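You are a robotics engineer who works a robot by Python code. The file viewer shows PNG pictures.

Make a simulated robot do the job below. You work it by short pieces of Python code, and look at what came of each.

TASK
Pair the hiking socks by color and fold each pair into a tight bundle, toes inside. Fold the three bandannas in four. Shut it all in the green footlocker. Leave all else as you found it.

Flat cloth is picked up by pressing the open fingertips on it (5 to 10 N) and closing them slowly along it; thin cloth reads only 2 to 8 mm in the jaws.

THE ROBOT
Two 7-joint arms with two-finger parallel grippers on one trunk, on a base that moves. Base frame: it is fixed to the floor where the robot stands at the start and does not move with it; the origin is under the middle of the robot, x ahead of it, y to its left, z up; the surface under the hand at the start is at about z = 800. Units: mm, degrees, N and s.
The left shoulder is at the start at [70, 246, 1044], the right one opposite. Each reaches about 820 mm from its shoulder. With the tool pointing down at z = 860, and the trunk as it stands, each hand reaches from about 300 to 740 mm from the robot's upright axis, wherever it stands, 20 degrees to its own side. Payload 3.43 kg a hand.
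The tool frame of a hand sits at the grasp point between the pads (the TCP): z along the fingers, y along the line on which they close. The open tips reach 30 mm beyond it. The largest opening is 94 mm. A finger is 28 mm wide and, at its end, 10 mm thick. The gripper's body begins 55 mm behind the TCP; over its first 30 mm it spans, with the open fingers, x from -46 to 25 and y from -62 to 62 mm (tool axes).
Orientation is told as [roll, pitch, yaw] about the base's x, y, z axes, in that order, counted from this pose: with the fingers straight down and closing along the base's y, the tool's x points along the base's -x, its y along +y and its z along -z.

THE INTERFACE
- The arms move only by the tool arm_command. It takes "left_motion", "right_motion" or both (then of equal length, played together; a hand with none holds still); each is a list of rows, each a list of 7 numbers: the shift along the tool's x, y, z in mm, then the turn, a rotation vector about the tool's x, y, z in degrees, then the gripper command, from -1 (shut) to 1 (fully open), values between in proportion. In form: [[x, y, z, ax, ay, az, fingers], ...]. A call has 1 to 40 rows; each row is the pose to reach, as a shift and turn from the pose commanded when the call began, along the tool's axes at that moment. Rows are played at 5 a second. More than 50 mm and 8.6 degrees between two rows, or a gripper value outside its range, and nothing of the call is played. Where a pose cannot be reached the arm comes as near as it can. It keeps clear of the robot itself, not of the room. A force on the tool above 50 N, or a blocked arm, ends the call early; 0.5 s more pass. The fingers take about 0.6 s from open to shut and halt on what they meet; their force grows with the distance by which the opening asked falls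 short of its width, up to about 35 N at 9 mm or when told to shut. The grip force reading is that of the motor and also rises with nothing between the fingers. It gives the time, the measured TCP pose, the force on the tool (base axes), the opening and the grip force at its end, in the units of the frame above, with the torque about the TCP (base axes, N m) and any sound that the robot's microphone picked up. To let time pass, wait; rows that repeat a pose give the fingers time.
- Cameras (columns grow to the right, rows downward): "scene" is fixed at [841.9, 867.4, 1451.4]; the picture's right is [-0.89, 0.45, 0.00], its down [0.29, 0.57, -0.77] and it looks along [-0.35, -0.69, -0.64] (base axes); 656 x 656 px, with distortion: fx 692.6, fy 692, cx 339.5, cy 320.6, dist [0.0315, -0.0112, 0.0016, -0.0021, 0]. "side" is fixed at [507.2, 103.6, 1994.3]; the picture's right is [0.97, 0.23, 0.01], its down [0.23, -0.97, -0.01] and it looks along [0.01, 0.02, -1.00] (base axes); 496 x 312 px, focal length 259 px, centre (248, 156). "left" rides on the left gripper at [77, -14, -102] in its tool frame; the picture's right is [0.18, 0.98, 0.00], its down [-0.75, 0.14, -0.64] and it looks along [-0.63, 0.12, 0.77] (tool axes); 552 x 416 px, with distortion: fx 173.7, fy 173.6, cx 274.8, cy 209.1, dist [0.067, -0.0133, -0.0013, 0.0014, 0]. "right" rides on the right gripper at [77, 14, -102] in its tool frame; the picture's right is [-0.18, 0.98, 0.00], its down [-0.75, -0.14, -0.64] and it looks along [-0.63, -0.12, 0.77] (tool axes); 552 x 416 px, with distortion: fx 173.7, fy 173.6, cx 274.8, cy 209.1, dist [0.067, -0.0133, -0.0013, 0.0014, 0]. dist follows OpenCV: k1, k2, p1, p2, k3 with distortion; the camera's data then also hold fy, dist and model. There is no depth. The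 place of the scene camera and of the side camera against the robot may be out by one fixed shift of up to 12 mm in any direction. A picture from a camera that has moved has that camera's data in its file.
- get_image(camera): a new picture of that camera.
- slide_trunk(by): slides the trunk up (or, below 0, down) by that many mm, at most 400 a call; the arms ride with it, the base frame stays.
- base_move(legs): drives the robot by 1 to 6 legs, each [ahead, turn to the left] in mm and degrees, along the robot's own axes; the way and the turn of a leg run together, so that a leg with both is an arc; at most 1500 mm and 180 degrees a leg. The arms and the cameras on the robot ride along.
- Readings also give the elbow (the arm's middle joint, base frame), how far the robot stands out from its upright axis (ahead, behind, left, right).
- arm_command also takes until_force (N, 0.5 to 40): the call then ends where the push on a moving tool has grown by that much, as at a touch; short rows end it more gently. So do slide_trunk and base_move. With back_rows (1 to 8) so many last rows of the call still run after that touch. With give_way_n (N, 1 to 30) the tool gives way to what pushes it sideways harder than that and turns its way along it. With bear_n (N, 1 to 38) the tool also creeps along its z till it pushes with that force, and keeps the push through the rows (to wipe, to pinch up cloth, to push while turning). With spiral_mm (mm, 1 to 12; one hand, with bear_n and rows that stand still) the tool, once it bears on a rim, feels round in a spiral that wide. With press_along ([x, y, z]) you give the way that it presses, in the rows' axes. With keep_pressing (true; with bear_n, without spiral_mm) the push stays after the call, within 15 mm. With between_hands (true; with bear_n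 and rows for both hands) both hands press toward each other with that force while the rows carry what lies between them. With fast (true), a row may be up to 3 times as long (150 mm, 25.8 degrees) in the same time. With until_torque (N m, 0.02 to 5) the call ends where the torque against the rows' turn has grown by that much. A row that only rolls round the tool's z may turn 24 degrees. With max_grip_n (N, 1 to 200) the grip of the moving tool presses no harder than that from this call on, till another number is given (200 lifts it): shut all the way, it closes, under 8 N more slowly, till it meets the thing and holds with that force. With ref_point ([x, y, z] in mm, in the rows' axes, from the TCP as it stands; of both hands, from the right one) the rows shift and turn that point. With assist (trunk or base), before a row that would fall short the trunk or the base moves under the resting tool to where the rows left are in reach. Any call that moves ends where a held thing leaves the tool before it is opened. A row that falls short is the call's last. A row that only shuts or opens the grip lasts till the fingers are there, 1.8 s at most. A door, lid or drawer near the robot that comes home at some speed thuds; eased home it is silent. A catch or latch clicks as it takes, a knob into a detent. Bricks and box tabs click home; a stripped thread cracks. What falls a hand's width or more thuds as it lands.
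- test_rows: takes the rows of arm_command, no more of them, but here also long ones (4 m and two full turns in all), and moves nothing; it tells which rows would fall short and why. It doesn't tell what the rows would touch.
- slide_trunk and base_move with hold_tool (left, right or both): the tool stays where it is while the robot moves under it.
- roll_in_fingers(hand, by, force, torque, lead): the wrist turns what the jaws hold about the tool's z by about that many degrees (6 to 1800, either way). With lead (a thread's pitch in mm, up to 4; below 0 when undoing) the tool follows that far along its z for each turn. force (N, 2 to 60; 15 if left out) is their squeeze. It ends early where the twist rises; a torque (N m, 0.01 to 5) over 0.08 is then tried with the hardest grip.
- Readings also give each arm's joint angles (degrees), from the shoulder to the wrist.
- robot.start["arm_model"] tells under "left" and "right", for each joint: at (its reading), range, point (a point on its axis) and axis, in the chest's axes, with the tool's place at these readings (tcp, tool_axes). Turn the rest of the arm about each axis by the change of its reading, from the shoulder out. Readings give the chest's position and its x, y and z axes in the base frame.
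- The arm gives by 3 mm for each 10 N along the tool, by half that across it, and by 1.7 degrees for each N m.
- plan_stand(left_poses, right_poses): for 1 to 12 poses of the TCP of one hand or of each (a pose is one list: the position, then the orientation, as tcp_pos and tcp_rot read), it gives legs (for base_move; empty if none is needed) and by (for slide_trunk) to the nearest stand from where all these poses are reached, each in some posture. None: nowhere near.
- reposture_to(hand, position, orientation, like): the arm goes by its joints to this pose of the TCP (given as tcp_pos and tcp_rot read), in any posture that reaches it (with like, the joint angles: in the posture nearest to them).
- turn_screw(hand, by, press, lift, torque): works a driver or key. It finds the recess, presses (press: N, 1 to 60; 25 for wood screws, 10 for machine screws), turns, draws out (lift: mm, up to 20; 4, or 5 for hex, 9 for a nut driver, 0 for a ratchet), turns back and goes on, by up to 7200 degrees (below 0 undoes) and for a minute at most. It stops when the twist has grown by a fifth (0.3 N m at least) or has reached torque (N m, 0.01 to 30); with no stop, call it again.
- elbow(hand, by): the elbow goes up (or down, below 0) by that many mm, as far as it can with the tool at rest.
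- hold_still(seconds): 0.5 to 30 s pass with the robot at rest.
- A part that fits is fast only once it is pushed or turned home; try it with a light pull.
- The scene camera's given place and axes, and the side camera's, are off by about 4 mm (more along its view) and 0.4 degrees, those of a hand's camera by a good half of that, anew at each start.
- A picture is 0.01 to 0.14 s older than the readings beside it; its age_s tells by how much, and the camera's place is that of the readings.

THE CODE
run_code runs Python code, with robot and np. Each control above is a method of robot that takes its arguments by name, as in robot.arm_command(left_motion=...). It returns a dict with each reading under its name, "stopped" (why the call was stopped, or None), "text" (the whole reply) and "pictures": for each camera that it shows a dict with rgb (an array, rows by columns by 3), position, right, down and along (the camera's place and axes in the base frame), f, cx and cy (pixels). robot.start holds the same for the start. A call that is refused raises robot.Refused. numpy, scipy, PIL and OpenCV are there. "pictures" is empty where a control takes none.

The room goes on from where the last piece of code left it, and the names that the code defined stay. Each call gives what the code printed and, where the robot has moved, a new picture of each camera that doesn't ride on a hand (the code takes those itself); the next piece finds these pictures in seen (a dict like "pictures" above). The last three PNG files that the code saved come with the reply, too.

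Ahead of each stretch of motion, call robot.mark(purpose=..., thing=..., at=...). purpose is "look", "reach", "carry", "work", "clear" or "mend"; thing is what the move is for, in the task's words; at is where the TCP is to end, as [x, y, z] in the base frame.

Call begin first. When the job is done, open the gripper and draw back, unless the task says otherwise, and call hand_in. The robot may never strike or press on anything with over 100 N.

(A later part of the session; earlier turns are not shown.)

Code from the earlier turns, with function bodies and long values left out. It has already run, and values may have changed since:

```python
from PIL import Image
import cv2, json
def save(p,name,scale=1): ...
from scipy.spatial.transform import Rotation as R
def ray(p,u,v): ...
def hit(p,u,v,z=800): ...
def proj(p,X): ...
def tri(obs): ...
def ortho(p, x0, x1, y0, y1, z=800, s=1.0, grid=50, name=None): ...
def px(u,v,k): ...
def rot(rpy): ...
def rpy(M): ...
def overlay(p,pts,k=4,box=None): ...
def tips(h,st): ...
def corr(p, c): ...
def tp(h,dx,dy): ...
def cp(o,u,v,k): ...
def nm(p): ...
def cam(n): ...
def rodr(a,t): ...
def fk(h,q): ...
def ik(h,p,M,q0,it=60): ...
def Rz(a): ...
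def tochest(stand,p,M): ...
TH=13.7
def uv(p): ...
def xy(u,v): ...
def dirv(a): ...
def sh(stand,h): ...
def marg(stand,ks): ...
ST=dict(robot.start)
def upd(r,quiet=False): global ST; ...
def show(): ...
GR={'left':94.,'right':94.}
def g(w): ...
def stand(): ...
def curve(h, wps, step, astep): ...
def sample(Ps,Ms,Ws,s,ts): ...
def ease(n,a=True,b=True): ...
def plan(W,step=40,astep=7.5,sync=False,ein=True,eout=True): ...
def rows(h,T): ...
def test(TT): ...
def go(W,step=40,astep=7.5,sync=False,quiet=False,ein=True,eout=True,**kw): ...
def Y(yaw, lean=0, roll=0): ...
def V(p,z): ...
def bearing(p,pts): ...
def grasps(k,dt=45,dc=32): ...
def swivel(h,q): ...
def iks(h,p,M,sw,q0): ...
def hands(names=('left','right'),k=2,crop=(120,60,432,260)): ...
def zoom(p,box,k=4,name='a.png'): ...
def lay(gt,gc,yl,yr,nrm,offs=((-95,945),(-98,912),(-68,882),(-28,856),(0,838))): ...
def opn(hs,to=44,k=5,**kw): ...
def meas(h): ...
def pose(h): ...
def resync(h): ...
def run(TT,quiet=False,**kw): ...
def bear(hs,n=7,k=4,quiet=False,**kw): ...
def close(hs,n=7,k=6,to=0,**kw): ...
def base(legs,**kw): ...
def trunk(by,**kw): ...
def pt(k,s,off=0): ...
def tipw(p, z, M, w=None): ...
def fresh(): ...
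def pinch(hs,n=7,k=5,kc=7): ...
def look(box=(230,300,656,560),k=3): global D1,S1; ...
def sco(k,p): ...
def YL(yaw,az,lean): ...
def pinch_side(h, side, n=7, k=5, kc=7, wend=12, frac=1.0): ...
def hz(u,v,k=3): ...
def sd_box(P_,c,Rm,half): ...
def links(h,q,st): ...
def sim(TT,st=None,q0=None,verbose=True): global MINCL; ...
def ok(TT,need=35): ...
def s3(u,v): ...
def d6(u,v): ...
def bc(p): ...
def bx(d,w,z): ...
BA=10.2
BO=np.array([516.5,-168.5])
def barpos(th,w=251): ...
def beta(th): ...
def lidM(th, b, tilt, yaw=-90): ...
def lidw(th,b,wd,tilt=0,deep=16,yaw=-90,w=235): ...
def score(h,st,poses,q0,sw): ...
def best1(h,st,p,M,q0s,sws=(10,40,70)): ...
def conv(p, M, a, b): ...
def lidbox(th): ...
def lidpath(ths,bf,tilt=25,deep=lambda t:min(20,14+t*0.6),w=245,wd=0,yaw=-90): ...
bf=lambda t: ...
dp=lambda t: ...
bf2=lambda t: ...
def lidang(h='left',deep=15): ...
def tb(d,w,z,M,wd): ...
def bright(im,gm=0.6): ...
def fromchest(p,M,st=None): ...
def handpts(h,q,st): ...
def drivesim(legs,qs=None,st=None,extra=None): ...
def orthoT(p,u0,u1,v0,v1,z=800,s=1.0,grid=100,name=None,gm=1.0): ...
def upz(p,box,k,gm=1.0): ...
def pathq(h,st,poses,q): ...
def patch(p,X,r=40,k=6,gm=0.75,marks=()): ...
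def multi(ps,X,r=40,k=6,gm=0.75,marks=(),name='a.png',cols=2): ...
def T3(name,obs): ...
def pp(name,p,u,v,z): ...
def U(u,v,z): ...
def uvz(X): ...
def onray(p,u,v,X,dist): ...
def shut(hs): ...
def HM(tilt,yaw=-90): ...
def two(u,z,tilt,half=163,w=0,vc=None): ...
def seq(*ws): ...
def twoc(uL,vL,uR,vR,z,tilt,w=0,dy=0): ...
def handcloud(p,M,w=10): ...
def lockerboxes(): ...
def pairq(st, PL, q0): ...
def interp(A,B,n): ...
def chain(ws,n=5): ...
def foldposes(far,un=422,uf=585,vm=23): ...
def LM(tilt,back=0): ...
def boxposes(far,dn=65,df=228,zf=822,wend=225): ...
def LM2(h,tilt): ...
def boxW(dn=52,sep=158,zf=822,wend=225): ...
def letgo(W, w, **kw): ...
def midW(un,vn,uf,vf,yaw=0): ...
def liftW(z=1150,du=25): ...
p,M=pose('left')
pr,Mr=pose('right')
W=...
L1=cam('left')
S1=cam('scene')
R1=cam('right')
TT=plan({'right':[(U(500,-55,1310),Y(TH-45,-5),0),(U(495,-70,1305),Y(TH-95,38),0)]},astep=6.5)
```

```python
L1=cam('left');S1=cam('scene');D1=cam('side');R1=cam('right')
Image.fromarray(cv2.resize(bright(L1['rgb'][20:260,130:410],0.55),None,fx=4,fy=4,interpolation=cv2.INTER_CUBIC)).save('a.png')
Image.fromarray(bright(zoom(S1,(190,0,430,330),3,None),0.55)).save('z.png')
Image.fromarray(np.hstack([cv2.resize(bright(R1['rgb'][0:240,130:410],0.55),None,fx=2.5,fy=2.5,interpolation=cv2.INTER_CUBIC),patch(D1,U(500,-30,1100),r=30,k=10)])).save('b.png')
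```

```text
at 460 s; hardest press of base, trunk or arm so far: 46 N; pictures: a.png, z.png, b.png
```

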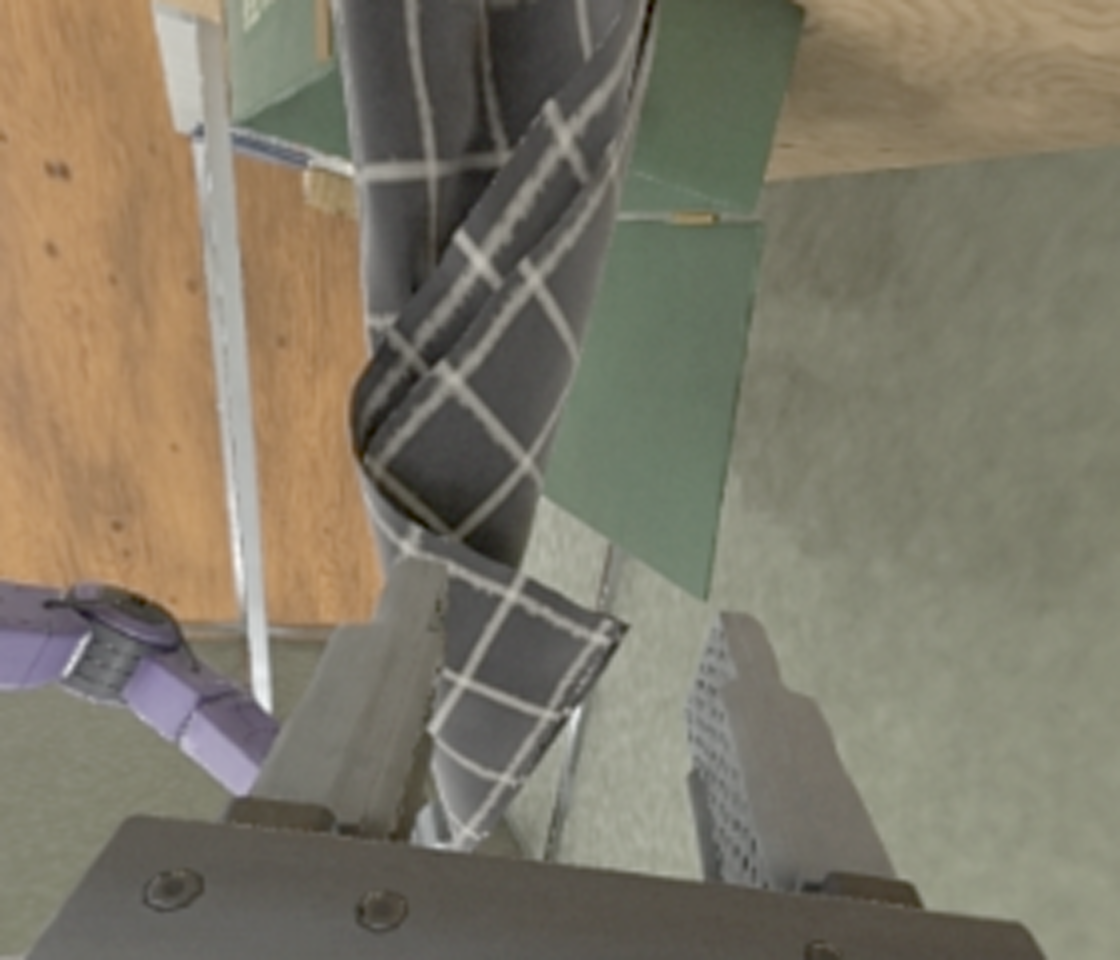

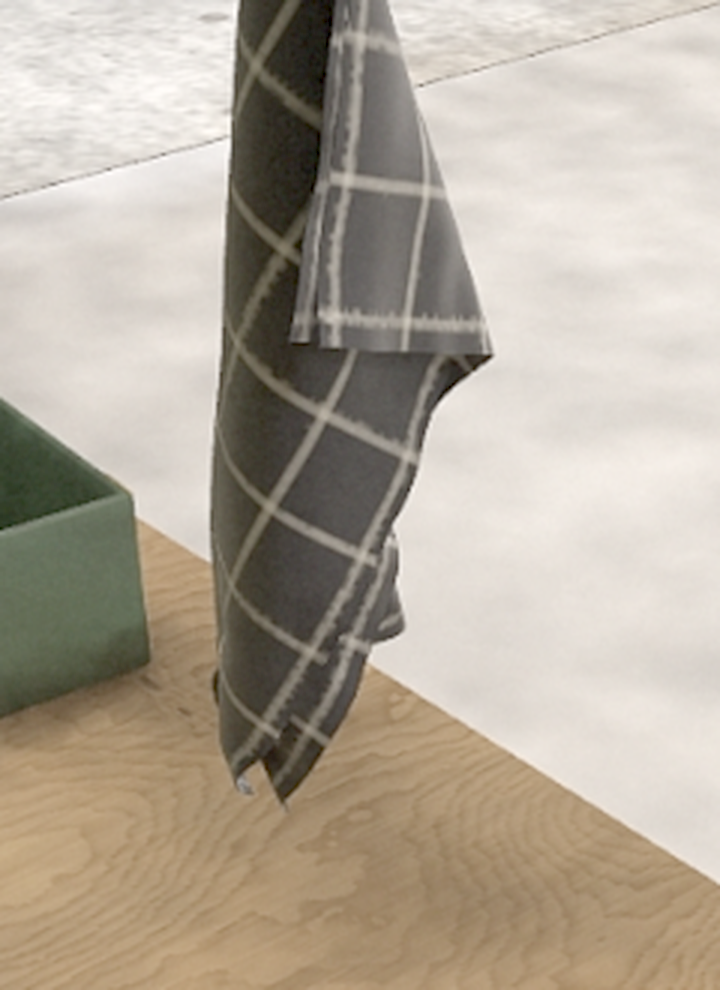

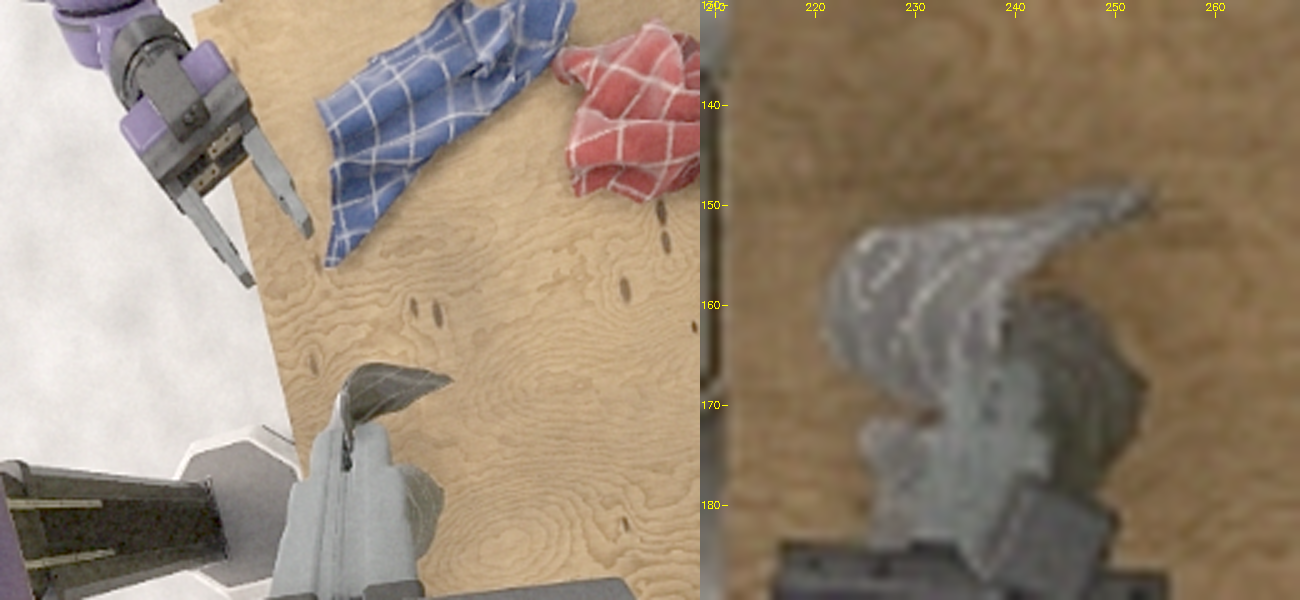

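```python
T3('corner pair',[(S1,290,114.5),(L1,286,176),(D1,253,150)])
TT=plan({'right':[(U(487,-72,1305),Y(TH-66,36),0)],'left':[(U(510,175,1100),Y(TH-98,-88),52),(U(568,112,1116),Y(TH-127,-92),52)]},astep=7)
if ok(TT):
    robot.mark(purpose='reach',thing='two corners of the black bandanna',at=list(U(568,112,1116)))
    run(TT)
```

```text
corner pair uv [552.   7.] z 1112.8 [4.2, 4.2, 6.7]
right n 11 maxerr 0.3 qend [120.  41.  88.  86. 108. 111. -95.] qmin [120.  41.  88.  86. 107.  91. -95.] qmax [121.  49.  89.  98. 109. 111. -58.] clear lid 354 elbow end [ 391. -309. 1341.]
left n 11 maxerr 0.4 qend [  86.   22.   73.   44.   59. -135.  -55.] qmin [  86.   22.   55.   44.   15. -135. -109.] qmax [100.  86.  73. 126.  59. -36. -55.] clear postL 154 elbow end [ 275.  427. 1194.]
TEST every row is in reach
t 463.4 stopped: None base [18.3, 20.2, 14.6] chest [20.4, 23.8, 1222.9]
  left [525.8, 244.2, 1114.4] [-177.9, -87.9, 64.8] F [3.2, 0.2, 1.1] w 52.6 gf 0.1 q [85.6, 21.6, 73.1, 43.6, 58.9, -135.3, -55.1] el [275.0, 427.0, 1193.0]
  right [493.5, 45.7, 1302.9] [0.0, 36.0, -52.3] F [0.4, -0.3, -0.6] w 2.2 gf 14.1 q [120.0, 41.1, 87.4, 85.9, 108.1, 111.3, -95.8] el [391.0, -308.0, 1341.0]
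  > left joints allow a turn about the tool's z of: [150.0, -230.0]
  > right joints allow a turn about the tool's z of: [300.0, -70.0]
  > hardest press of base, trunk or arm so far: 46 N
  > stops so far: 1
at 463 s; hardest press of base, trunk or arm so far: 46 N; pictures: scene, side
```

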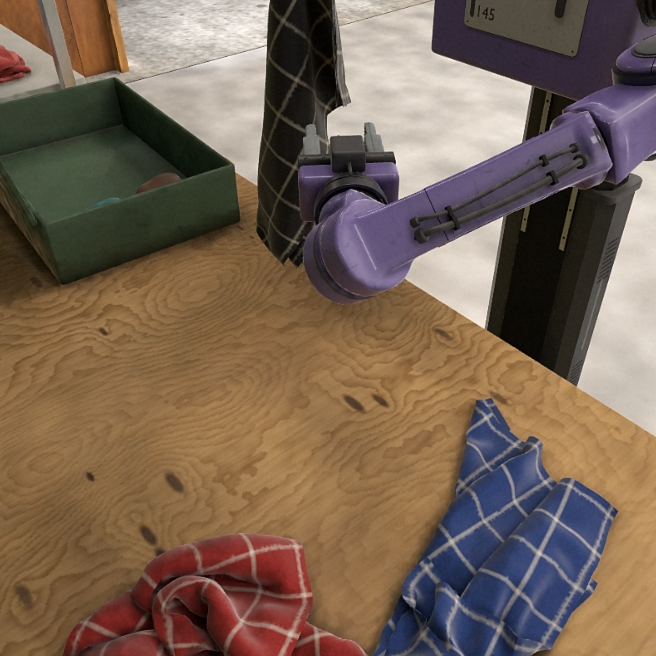

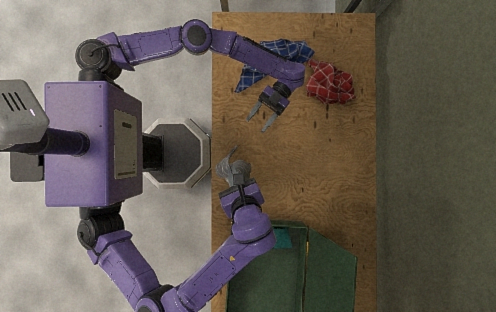

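```python
L1=cam('left');S1=cam('scene');D1=cam('side');R1=cam('right')
X0=U(505,25,1105)
Image.fromarray(np.vstack([np.hstack([patch(L1,X0,r=50,k=6,gm=0.55),patch(S1,X0,r=50,k=6,gm=0.55)]),np.hstack([patch(R1,X0,r=50,k=6,gm=0.55),patch(D1,X0,r=30,k=10)])])).save('a.png')
```

```text
at 464 s; hardest press of base, trunk or arm so far: 46 N; pictures: a.png
```

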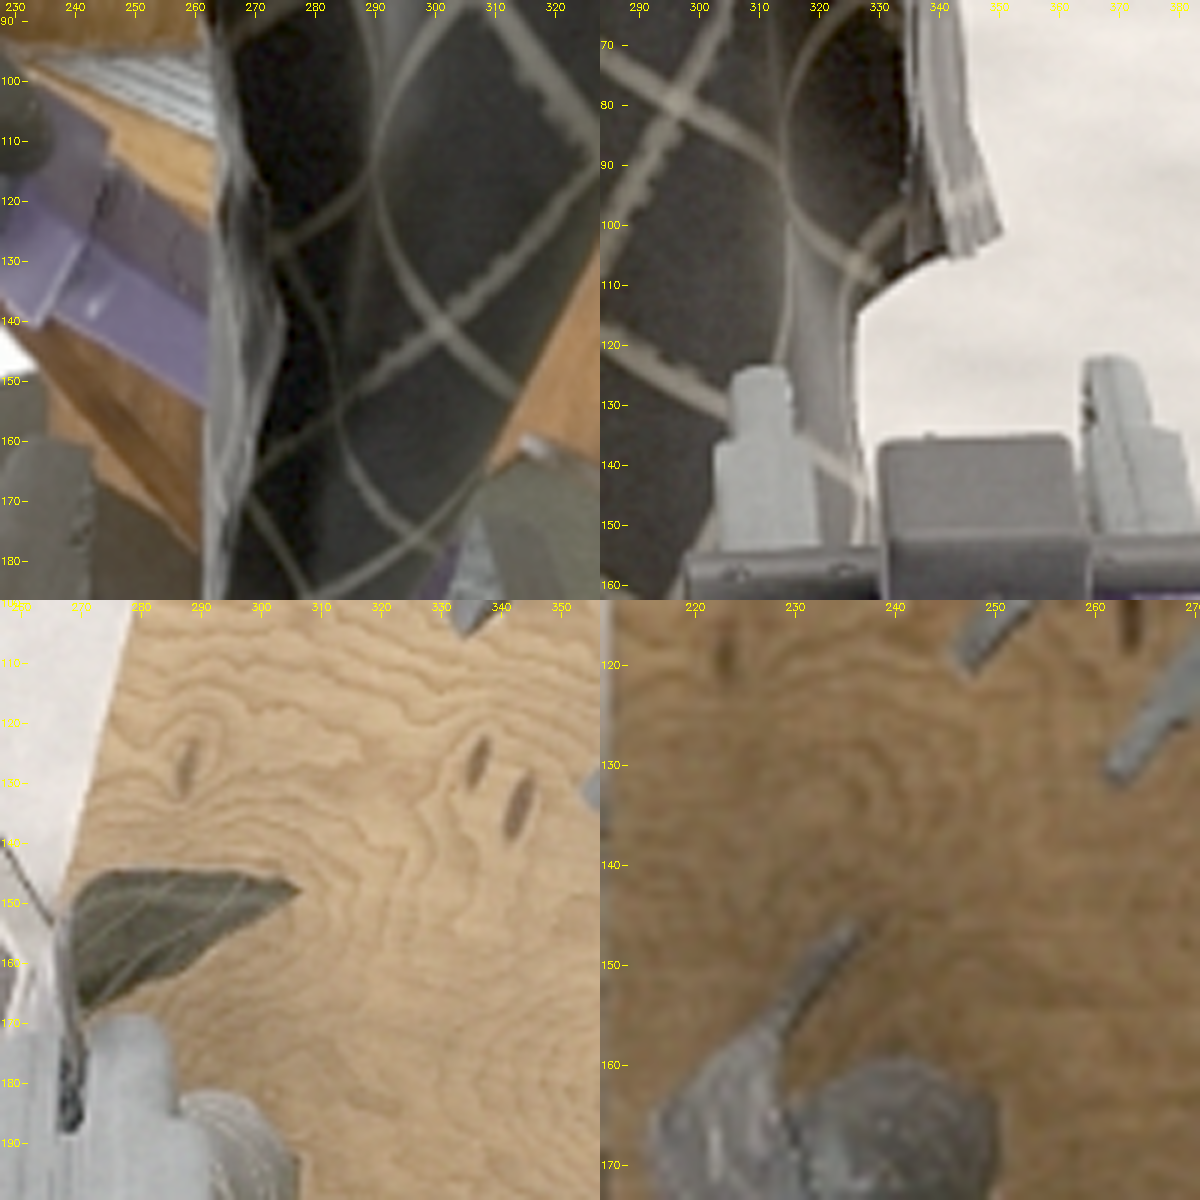

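```python
X=T3('pair',[(R1,307,148),(D1,237,145.5),(S1,341,105),(L1,274,139)])
Mg=Y(TH-127,-92);Pg=X+[0,0,17]+4*Mg[:,2]
TT=plan({'left':[(Pg,Mg,46)]},step=28)
if ok(TT):
    robot.mark(purpose='reach',thing='two corners of the black bandanna',at=list(Pg))
    run(TT)
    L1=cam('left');S1=cam('scene');D1=cam('side');R1=cam('right');X0=X
    Image.fromarray(np.vstack([np.hstack([patch(L1,X0,r=50,k=6,gm=0.55),patch(S1,X0,r=50,k=6,gm=0.55)]),np.hstack([patch(R1,X0,r=50,k=6,gm=0.55),patch(D1,X0,r=30,k=10)])])).save('a.png')
```

```text
pair uv [496.  24.] z 1111.7 [6.7, 5.8, 2.6, 2.9]
left n 6 maxerr 0.2 qend [  93.   27.   68.   74.   44. -100.  -79.] qmin [  87.   23.   68.   49.   44. -130.  -79.] qmax [  93.   27.   72.   74.   56. -100.  -59.] clear postL 231 elbow end [ 263.  449. 1228.]
TEST every row is in reach
t 465.1 stopped: None base [18.3, 20.2, 14.6] chest [20.3, 23.6, 1222.8]
  left [475.4, 138.0, 1127.0] [-176.2, -87.7, 63.1] F [3.0, 0.0, 1.3] w 46.4 gf 0.1 q [93.0, 26.7, 67.7, 74.0, 44.5, -100.6, -78.5] el [262.0, 450.0, 1226.0]
  right [493.3, 45.5, 1303.1] [0.0, 36.0, -52.4] F [0.7, -0.2, -0.4] w 2.2 gf 14.7 q [120.0, 41.1, 87.4, 85.9, 108.1, 111.3, -95.7] el [391.0, -308.0, 1341.0]
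  > left joints allow a turn about the tool's z of: [140.0, -260.0]
  > hardest press of base, trunk or arm so far: 46 N
  > stops so far: 1
at 465 s; hardest press of base, trunk or arm so far: 46 N; pictures: scene, side, a.png
```

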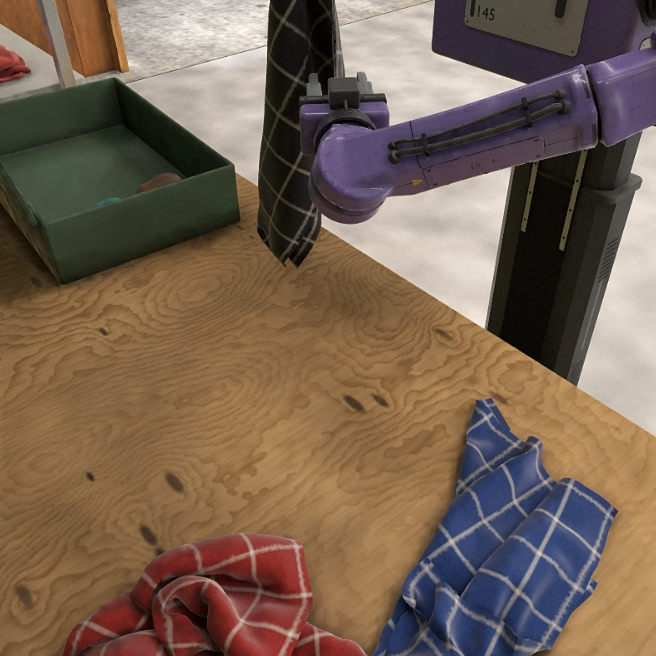

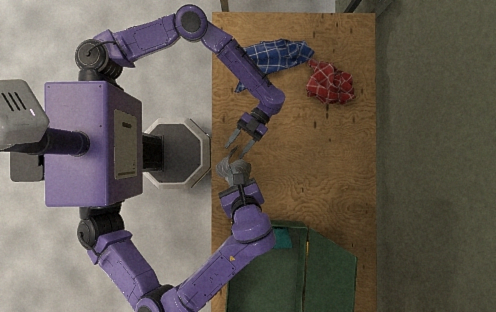

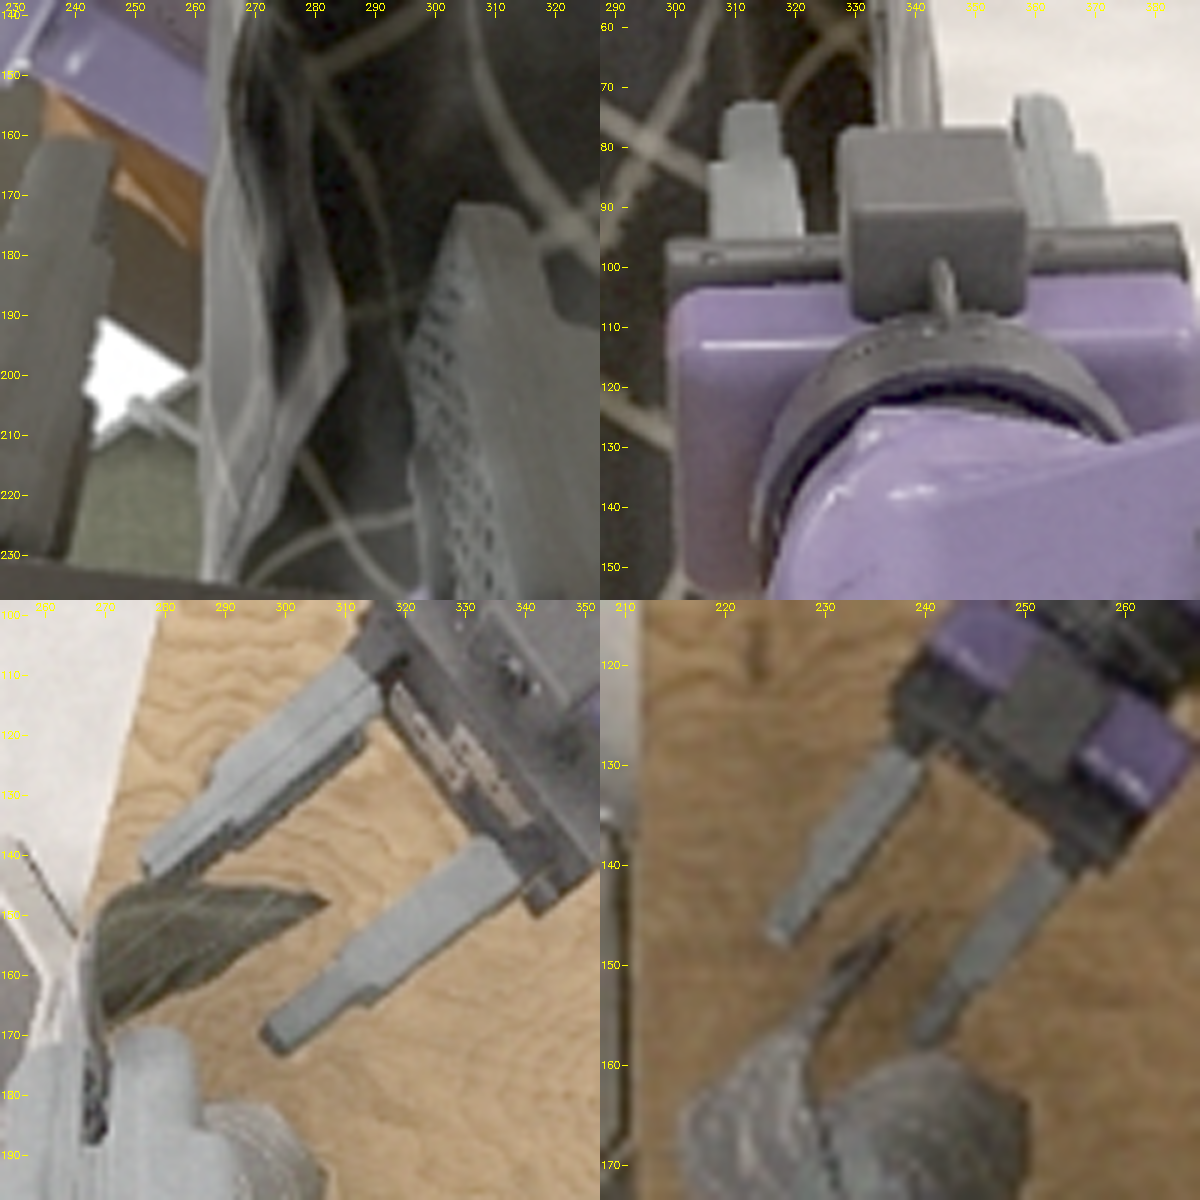

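```python
shut(['left'])
W={'left':[tipw(xy(505,70),1200,Y(TH-108,-55),0),tipw(xy(500,108),1290,Y(TH-95,-22),0),tipw(xy(495,110),1338,Y(TH-90,-8),0)],
   'right':[tipw(xy(494,-54),1295,Y(TH-75,34),0),tipw(xy(495,-56),1325,Y(TH-85,32),0),tipw(xy(495,-58),1348,Y(TH-90,30),0)]}
TT=plan(W,sync=True,step=32)
tp={h:T[0]+30*T[1][:,:,2] for h,T in TT.items()};print(np.linalg.norm(tp['left']-tp['right'],axis=1).round(0))
print(pairq(stand(),{h:list(zip(T[0],T[1])) for h,T in TT.items()},{h:np.array(ST[h+'_joint angles']) for h in TT})[:4])
if ok(TT):
    robot.mark(purpose='work',thing='black bandanna (first fold)',at=list(W['left'][-1][0]))
    run(TT)
```

```text
t 466.3 [('left', 6.1, 35.7)] None
[158. 157. 156. 156. 157. 157. 157. 158. 162. 165. 168. 169. 169. 168.]
(0.5, 12, 109, (354, 'right', 'lid'))
left n 14 maxerr 0.5 qend [ 158.   14.   44.   73.   19. -115.  -16.] qmin [  96.   14.   44.   73.   11. -115.  -79.] qmax [158.  39.  67.  92.  42. -80. -16.] clear postL 192 elbow end [ 138.  360. 1479.]
right n 14 maxerr 0.2 qend [131.  38.  87.  82. 103. 111. -71.] qmin [120.  38.  87.  82. 103. 108. -95.] qmax [131.  41.  88.  86. 108. 111. -71.] clear lid 354 elbow end [ 370. -302. 1382.]
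TEST every row is in reach
t 469.8 stopped: None base [18.3, 20.2, 14.6] chest [20.1, 23.9, 1223.1]
  left [454.4, 229.3, 1366.7] [0.0, -8.1, -76.5] F [0.4, 0.1, 0.1] w 6.1 gf 35.2 q [156.8, 14.8, 45.5, 73.1, 18.2, -115.4, -15.5] el [140.0, 364.0, 1477.0]
  right [501.5, 46.9, 1372.0] [-0.2, 29.9, -76.5] F [-0.2, 0.4, -0.8] w 2.2 gf 14.2 q [130.5, 38.1, 86.5, 81.7, 102.6, 111.2, -71.4] el [371.0, -300.0, 1382.0]
  > left joints allow a turn about the tool's z of: [210.0, -210.0]
  > right joints allow a turn about the tool's z of: [250.0, -100.0]
  > hardest press of base, trunk or arm so far: 46 N
  > stops so far: 1
at 470 s; hardest press of base, trunk or arm so far: 46 N; pictures: scene, side
```

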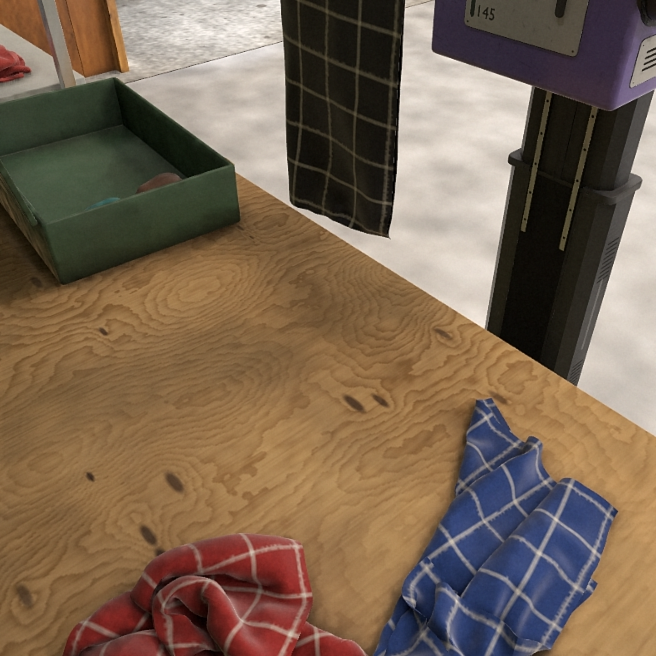

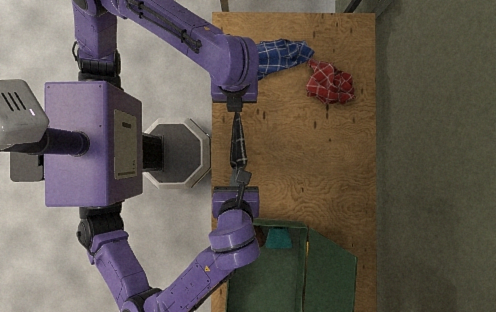

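```python
L1=cam('left');S1=cam('scene');D1=cam('side');R1=cam('right')
Image.fromarray(np.hstack([cv2.resize(bright(p['rgb'][0:240,130:410],0.55),None,fx=2.5,fy=2.5,interpolation=cv2.INTER_CUBIC) for p in(L1,R1)])).save('a.png')
Image.fromarray(bright(zoom(S1,(220,0,480,330),3,None),0.55)).save('z.png')
```

```text
at 470 s; hardest press of base, trunk or arm so far: 46 N; pictures: a.png, z.png
```

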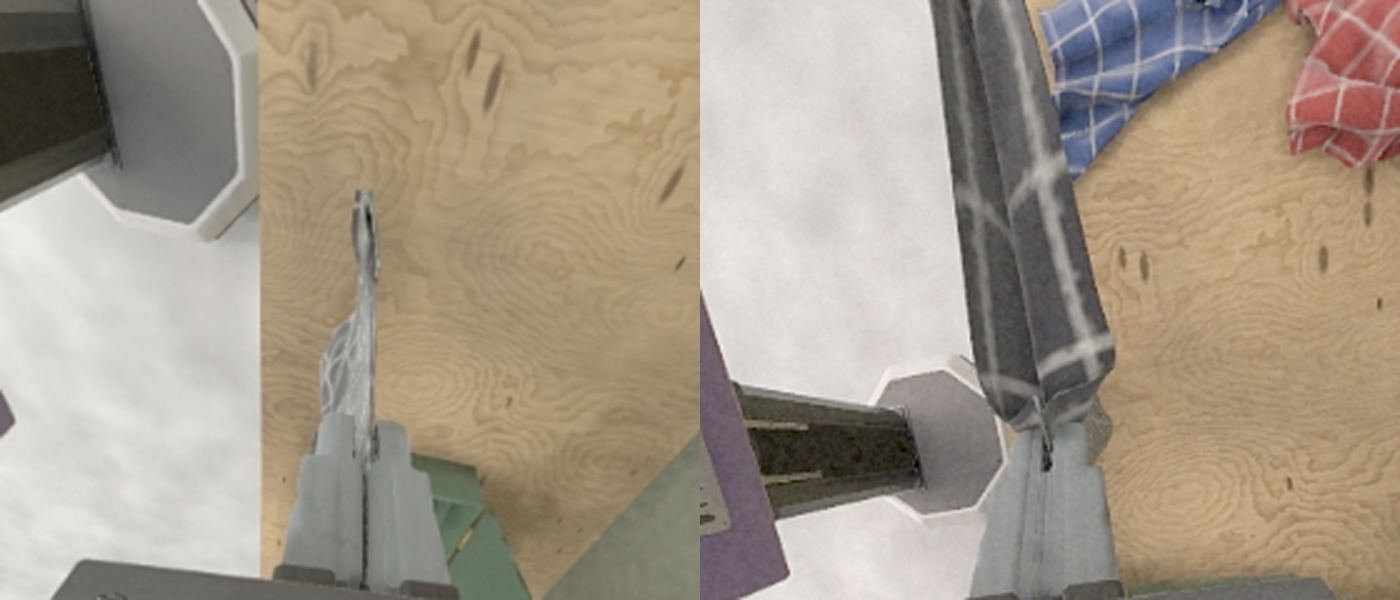

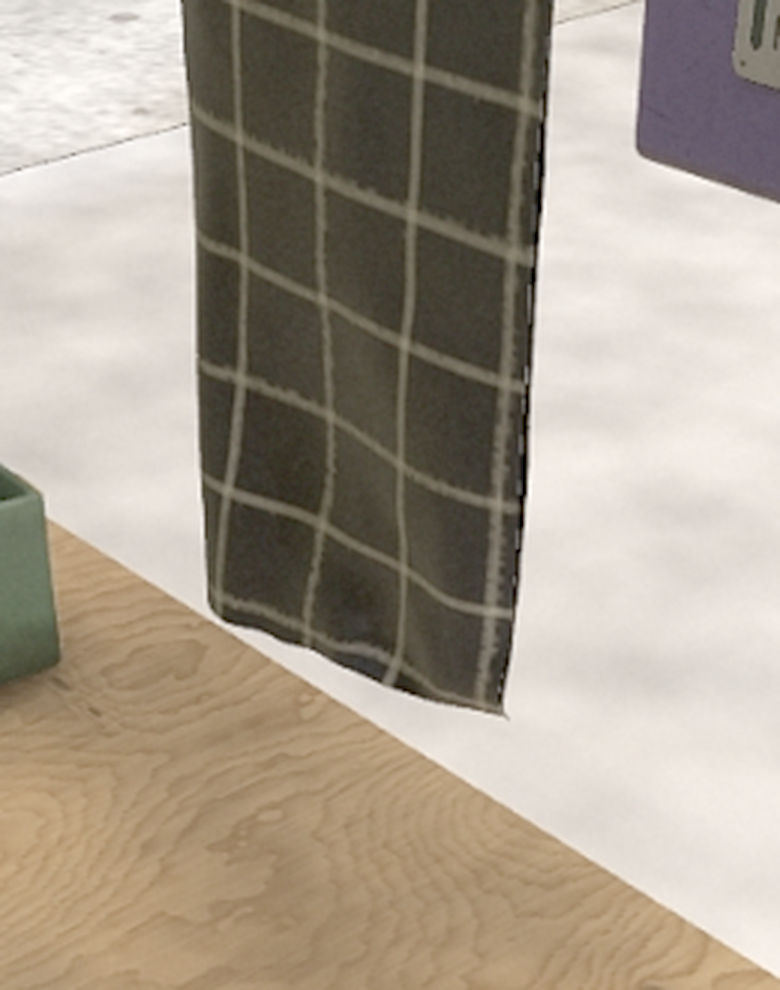

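```python
def layerW(pts,wl=192,wr=360):
    W={'left':[],'right':[]}
    for d,z,t in pts:
        Rt=R.from_rotvec(np.radians(t)*np.r_[dirv(BA+180+90),0]).as_matrix()
        W['left'].append(tipw(bx(d,wl,0)[:2],z,Rt@Y(BA-90,-5),0));W['right'].append(tipw(bx(d,wr,0)[:2],z+8,Rt@Y(BA-90,24),0))
    return W
P1=[(70,1330,3),(68,1215,5),(112,1188,10),(172,1150,15),(235,1095,22),(282,1030,28),(298,980,30)]
P2=[(255,930,25),(190,900,20),(135,865,16),(112,832,15)]
bp=layerW(P1+P2);qn={h:np.array(ST[h+'_joint angles']) for h in('left','right')}
for legs in([[0,-80],[430,0],[90,65]],[[0,-78],[400,0],[110,58]],[[0,-82],[470,0],[100,70]],[[0,-76],[440,0],[100,60]]):
    st=drivesim(legs)
    print(legs,round(st[2]-TH),pairq(st,{h:chain([conv(*pose(h),stand(),st)]+bp[h],3) for h in bp},qn))
```

```text
end 270 -414 -1 uv [ 164. -466.] [((90, 270, -414, -1), ('right', 'postR')), ((148, 202, -375, -59), ('left', 'postR')), ((170, 270, -414, -1), ('left', 'lid')), ((184, 198, -367, -66), ('body', 'table')), ((188, 233, -404, -28), ('body', 'locker'))]
[[0, -80], [430, 0], [90, 65]] -14 (0.5, 3, 83, (13, 'left', 'front'), {'left': array([ 113.7,   10.8,   34.8,  122.6, -107.9,  -46.3,   54.2]), 'right': array([ 84.6,  51.3,  62.2, 117.9,  58.5,  41.6, -41.9])})
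end 285 -394 -6 uv [ 184. -450.] [((106, 285, -394, -6), ('right', 'postR')), ((159, 285, -394, -6), ('left', 'lid')), ((178, 201, -339, -60), ('left', 'postR')), ((178, 274, -392, -12), ('body', 'locker')), ((179, 199, -334, -64), ('body', 'table'))]
[[0, -78], [400, 0], [110, 58]] -19 (0.5, 3, 83, (13, 'left', 'front'), {'left': array([ 108.6,   18.4,   38.6,  126.9, -109. ,  -57.4,   60.6]), 'right': array([ 84.6,  48.8,  62.4, 117.2,  61.5,  41.8, -46.9])})
end 279 -461 2 uv [ 162. -514.] [((46, 279, -461, 2), ('right', 'postR')), ((108, 206, -422, -58), ('left', 'postR')), ((170, 279, -461, 2), ('left', 'lid')), ((190, 200, -410, -68), ('body', 'table')), ((191, 237, -451, -28), ('body', 'locker'))]
[[0, -82], [470, 0], [100, 70]] -11 (0.5, 3, 83, (13, 'left', 'front'), {'left': array([ 109.1,   23.8,   37.1,  125.8, -111.1,  -53. ,   46.1]), 'right': array([ 84.6,  47.2,  61.4, 119.9,  49.3,  43. , -28. ])})
end 311 -413 -2 uv [ 205. -475.] [((64, 311, -413, -2), ('right', 'postR')), ((142, 230, -363, -62), ('left', 'postR')), ((142, 311, -413, -2), ('left', 'lid')), ((158, 230, -363, -62), ('body', 'table')), ((168, 277, -405, -23), ('body', 'locker'))]
[[0, -76], [440, 0], [100, 60]] -15 (0.5, 3, 83, (13, 'left', 'front'), {'left': array([ 107.1,   18.4,   39.8,  129.6, -111.3,  -60. ,   61.3]), 'right': array([ 84.6,  53.2,  59.7, 124.9,  49.5,  42.5, -34.3])})
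at 470 s; hardest press of base, trunk or arm so far: 46 N; pictures: none, as the robot has not moved
```

```python
legs=[[0,-82],[425,0],[85,66]]
st=drivesim(legs)
robot.mark(purpose='carry',thing='black bandanna',at=list(bp['right'][-1][0]))
base(legs);print(uv(stand()),stand()[2]-TH)
W=layerW(P1);TT=plan(W,sync=True,step=30);ok(TT)
qn={h:np.array(ST[h+'_joint angles']) for h in('left','right')}
print(pairq(stand(),{h:list(zip(T[0],T[1])) for h,T in TT.items()},qn)[:4])
print([bc(meas(h)[0]) for h in qn])
```

```text
end 249 -414 -2 uv [ 144. -461.] [((106, 219, -407, -26), ('right', 'postR')), ((154, 188, -379, -59), ('left', 'postR')), ((187, 249, -414, -2), ('left', 'lid')), ((197, 183, -369, -68), ('body', 'table')), ((199, 216, -405, -29), ('body', 'locker'))]
t 480.1 stopped: None base [247.8, -403.2, -1.3] chest [248.8, -400.4, 1223.1]
  left [722.7, -321.3, 1366.0] [-0.1, -8.1, -91.8] F [1.2, 1.8, -0.3] w 6.1 gf 35.5 q [156.9, 14.7, 45.3, 73.2, 18.3, -115.2, -15.2] el [457.0, -106.0, 1477.0]
  right [718.0, -509.1, 1371.8] [-0.2, 29.9, -92.3] F [0.4, 0.2, 0.0] w 2.2 gf 14.6 q [130.5, 38.0, 86.5, 81.7, 102.7, 111.2, -71.3] el [498.0, -807.0, 1382.0]
  > hardest press of base, trunk or arm so far: 46 N
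  > stops so far: 1
[ 146.9 -447.9] -15.029422357993491
left n 21 maxerr 0.3 qend [132.   9.  30. 103. -79. -36.  16.] qmin [ 132.    9.   30.   78.  -79. -113.  -13.] qmax [167.  27.  56. 116.  18. -36.  16.] clear lid 90 elbow end [ 556. -132. 1397.]
right n 21 maxerr 0.5 qend [ 93.  37.  76.  89.  82.  47. -70.] qmin [ 93.  37.  76.  84.  82.  47. -80.] qmax [135.  55.  87. 115. 103. 117. -70.] clear postR 74 elbow end [ 557. -807. 1229.]
TEST every row is in reach
(0.5, 3, 82, (21, 'left', 'lid'))
[array([ 175.9,  186.9, 1366. ]), array([ 138. ,  370.9, 1371.8])]
at 480 s; hardest press of base, trunk or arm so far: 46 N; pictures: scene, side
```

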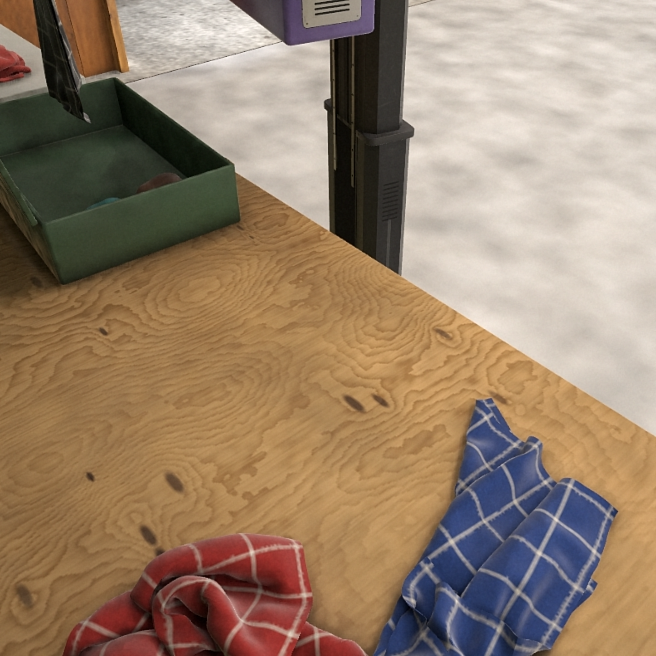

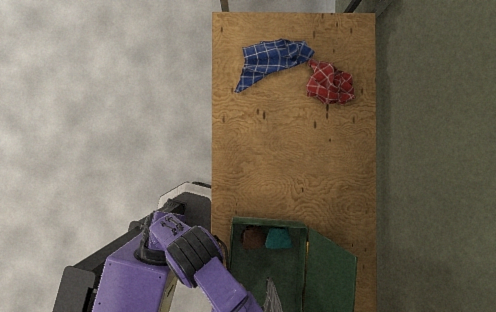

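```python
P1=[(75,1270,3),(50,1208,4),(82,1180,9),(140,1145,14),(208,1090,20),(260,1030,26),(288,978,30)]
W=layerW(P1);TT=plan(W,sync=True,step=26)
print(pairq(stand(),{h:list(zip(T[0],T[1])) for h,T in TT.items()},qn)[:4])
if ok(TT):
    robot.mark(purpose='work',thing='black bandanna (second fold, in the footlocker)',at=list(W['right'][-1][0]))
    run(TT)
def orthoB(p,z=809,s=2.0,gm=0.55,name=None,d0=-20,d1=340,w0=60,w1=500):
    q=dict(p);B=Rz(-BA)
    q['position']=B@(p['position']-V(BO,0))
    for k in('right','down','along'): q[k]=B@p[k]
    im=ortho(q,d0,d1,-w1,-w0,z,s,50);im=bright(im,gm)
    if name: Image.fromarray(im).save(name)
    return im
```

```text
(0.4, 3, 82, (30, 'left', 'lid'))
left n 22 maxerr 0.4 qend [136.   2.  24. 105. -76. -29.  16.] qmin [ 136.    2.   24.   77.  -76. -113.  -14.] qmax [167.  26.  53. 120.  17. -29.  16.] clear lid 100 elbow end [ 544. -165. 1414.]
right n 22 maxerr 0.4 qend [ 93.  39.  76.  92.  81.  47. -68.] qmin [ 93.  39.  76.  83.  81.  47. -77.] qmax [131.  57.  87. 119. 102. 112. -68.] clear postR 72 elbow end [ 552. -814. 1230.]
TEST every row is in reach
t 488.3 stopped: None base [247.8, -403.2, -1.3] chest [248.7, -400.2, 1222.5]
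  left [817.9, -306.8, 1003.9] [30.1, -4.1, -82.3] F [-0.3, 0.5, 0.1] w 6.1 gf 35.4 q [121.7, 22.8, 44.5, 104.8, -88.0, -55.3, 21.2] el [571.0, -68.0, 1349.0]
  right [852.3, -486.3, 1009.8] [32.0, 20.4, -67.2] F [-0.5, 0.5, 0.7] w 2.2 gf 14.4 q [94.0, 38.8, 75.1, 91.9, 81.5, 46.7, -68.5] el [553.0, -813.0, 1232.0]
  > left joints allow a turn about the tool's z of: [190.0, -150.0]
  > right joints allow a turn about the tool's z of: [270.0, -100.0]
  > hardest press of base, trunk or arm so far: 46 N
  > stops so far: 1
at 488 s; hardest press of base, trunk or arm so far: 46 N; pictures: scene, side
```

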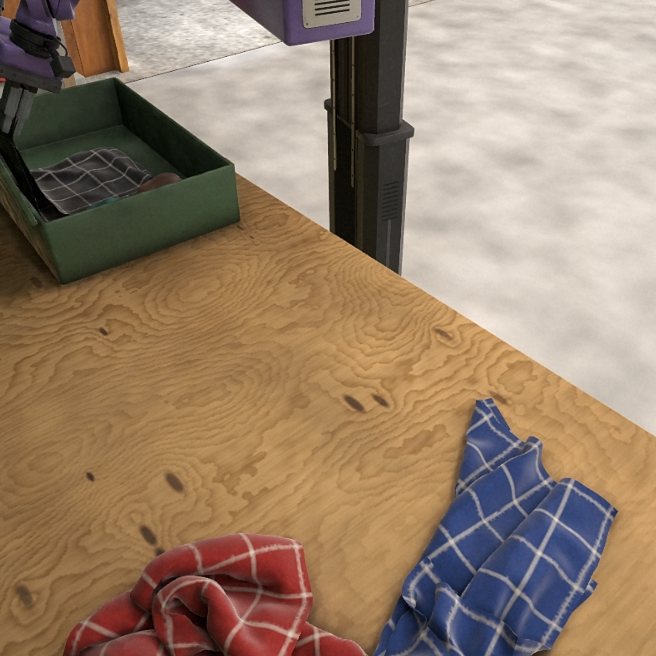

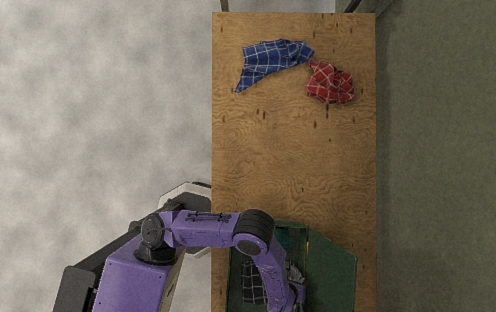

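```python
L1=cam('left');S1=cam('scene');D1=cam('side');R1=cam('right')
Image.fromarray(np.hstack([orthoB(L1,s=1.6),orthoB(S1,s=1.6)])).save('a.png')
Image.fromarray(np.hstack([bright(L1['rgb'],0.6),bright(R1['rgb'],0.6)])).save('b.png')
Image.fromarray(bright(zoom(S1,(0,20,260,290),4,None),0.55)).save('z.png')
```

```text
at 490 s; hardest press of base, trunk or arm so far: 46 N; pictures: a.png, b.png, z.png
```

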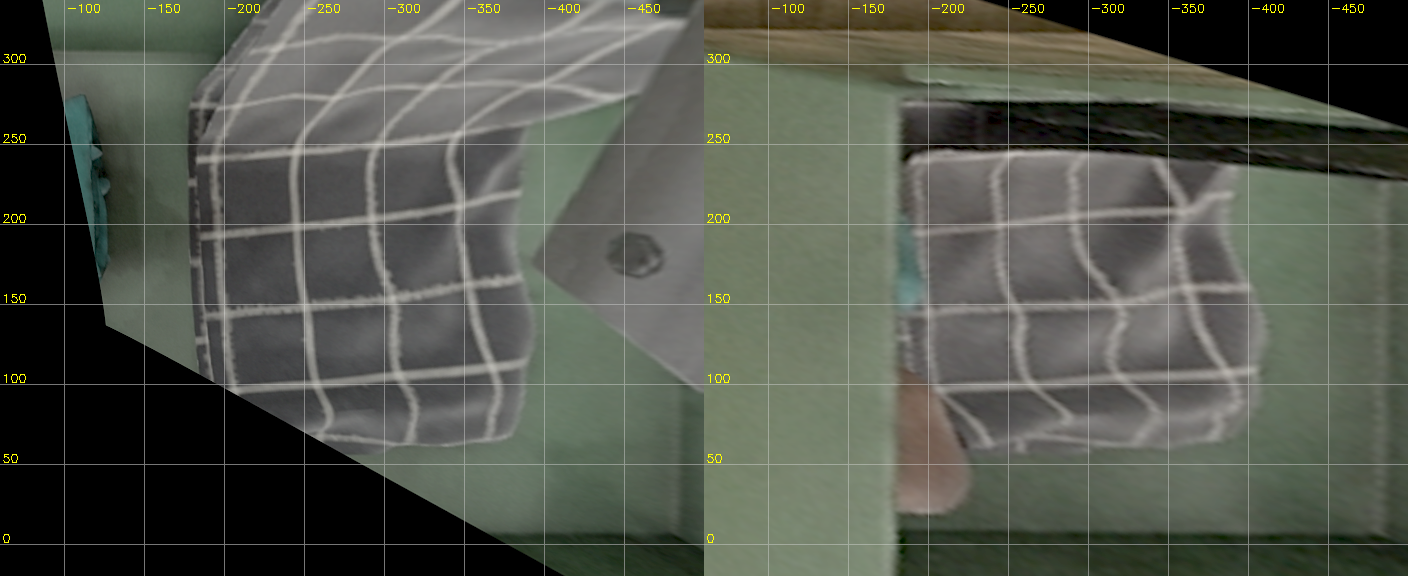

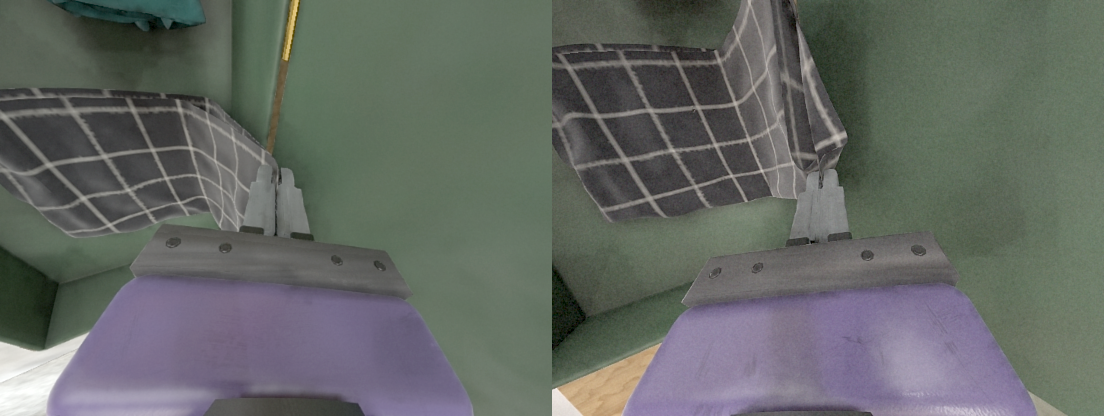

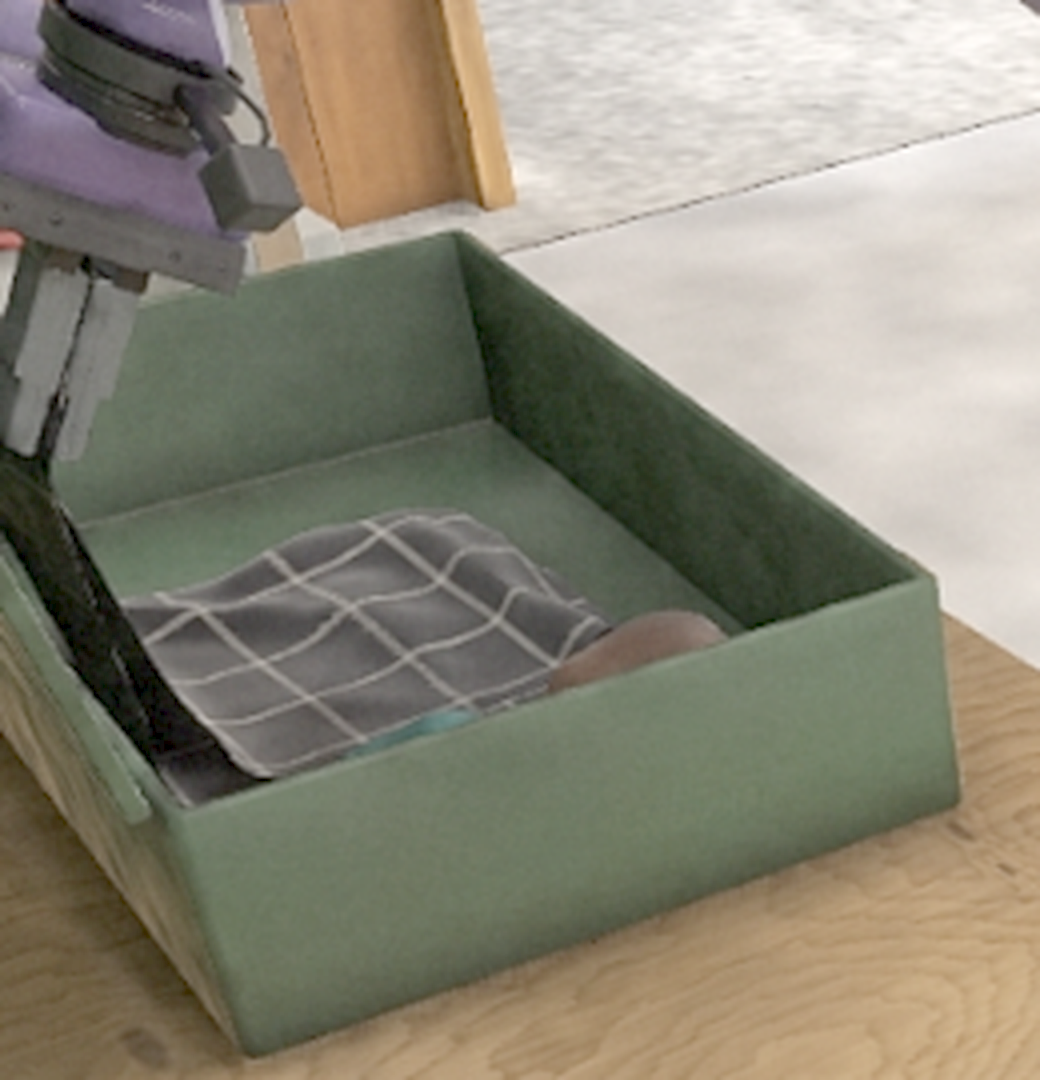

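```python
def unB(p,d,w,z=809):
    u,v=proj(p,bx(d,w,z));return (p,float(u),float(v))
def TB(name,a,b):
    X,res=tri([unB(L1,*a),unB(S1,*b)]);print(name,bc(X).round(0),res)
TB('l2 c1',(99,256),(99,249));TB('l2 c2',(104,307),(103,315));TB('l2 c3',(110,368),(107,385));TB('l3 c2',(153,305),(151,315));TB('l3 c3',(161,352),(159,362));TB('l1 c2',(63,317),(63,335));TB('l1 c3',(66,366),(66,380));TB('l4 c3',(212,346),(208,360))
X0=bx(70,290,815)
Image.fromarray(np.hstack([patch(L1,X0,r=60,k=5,gm=0.55),patch(S1,X0,r=40,k=7.5,gm=0.55),patch(R1,X0,r=60,k=5,gm=0.55)])).save('a.png')
```

```text
l2 c1 [ 96. 259. 804.] [0.5, 0.5]
l2 c2 [107. 302. 816.] [0.2, 0.2]
l2 c3 [116. 353. 824.] [0.3, 0.3]
l3 c2 [155. 299. 817.] [0.3, 0.3]
l3 c3 [163. 344. 817.] [0.5, 0.5]
l1 c2 [ 72. 305. 824.] [0.9, 0.9]
l1 c3 [ 74. 353. 822.] [0.8, 0.8]
l4 c3 [213. 336. 820.] [0.6, 0.6]
at 490 s; hardest press of base, trunk or arm so far: 46 N; pictures: a.png
```

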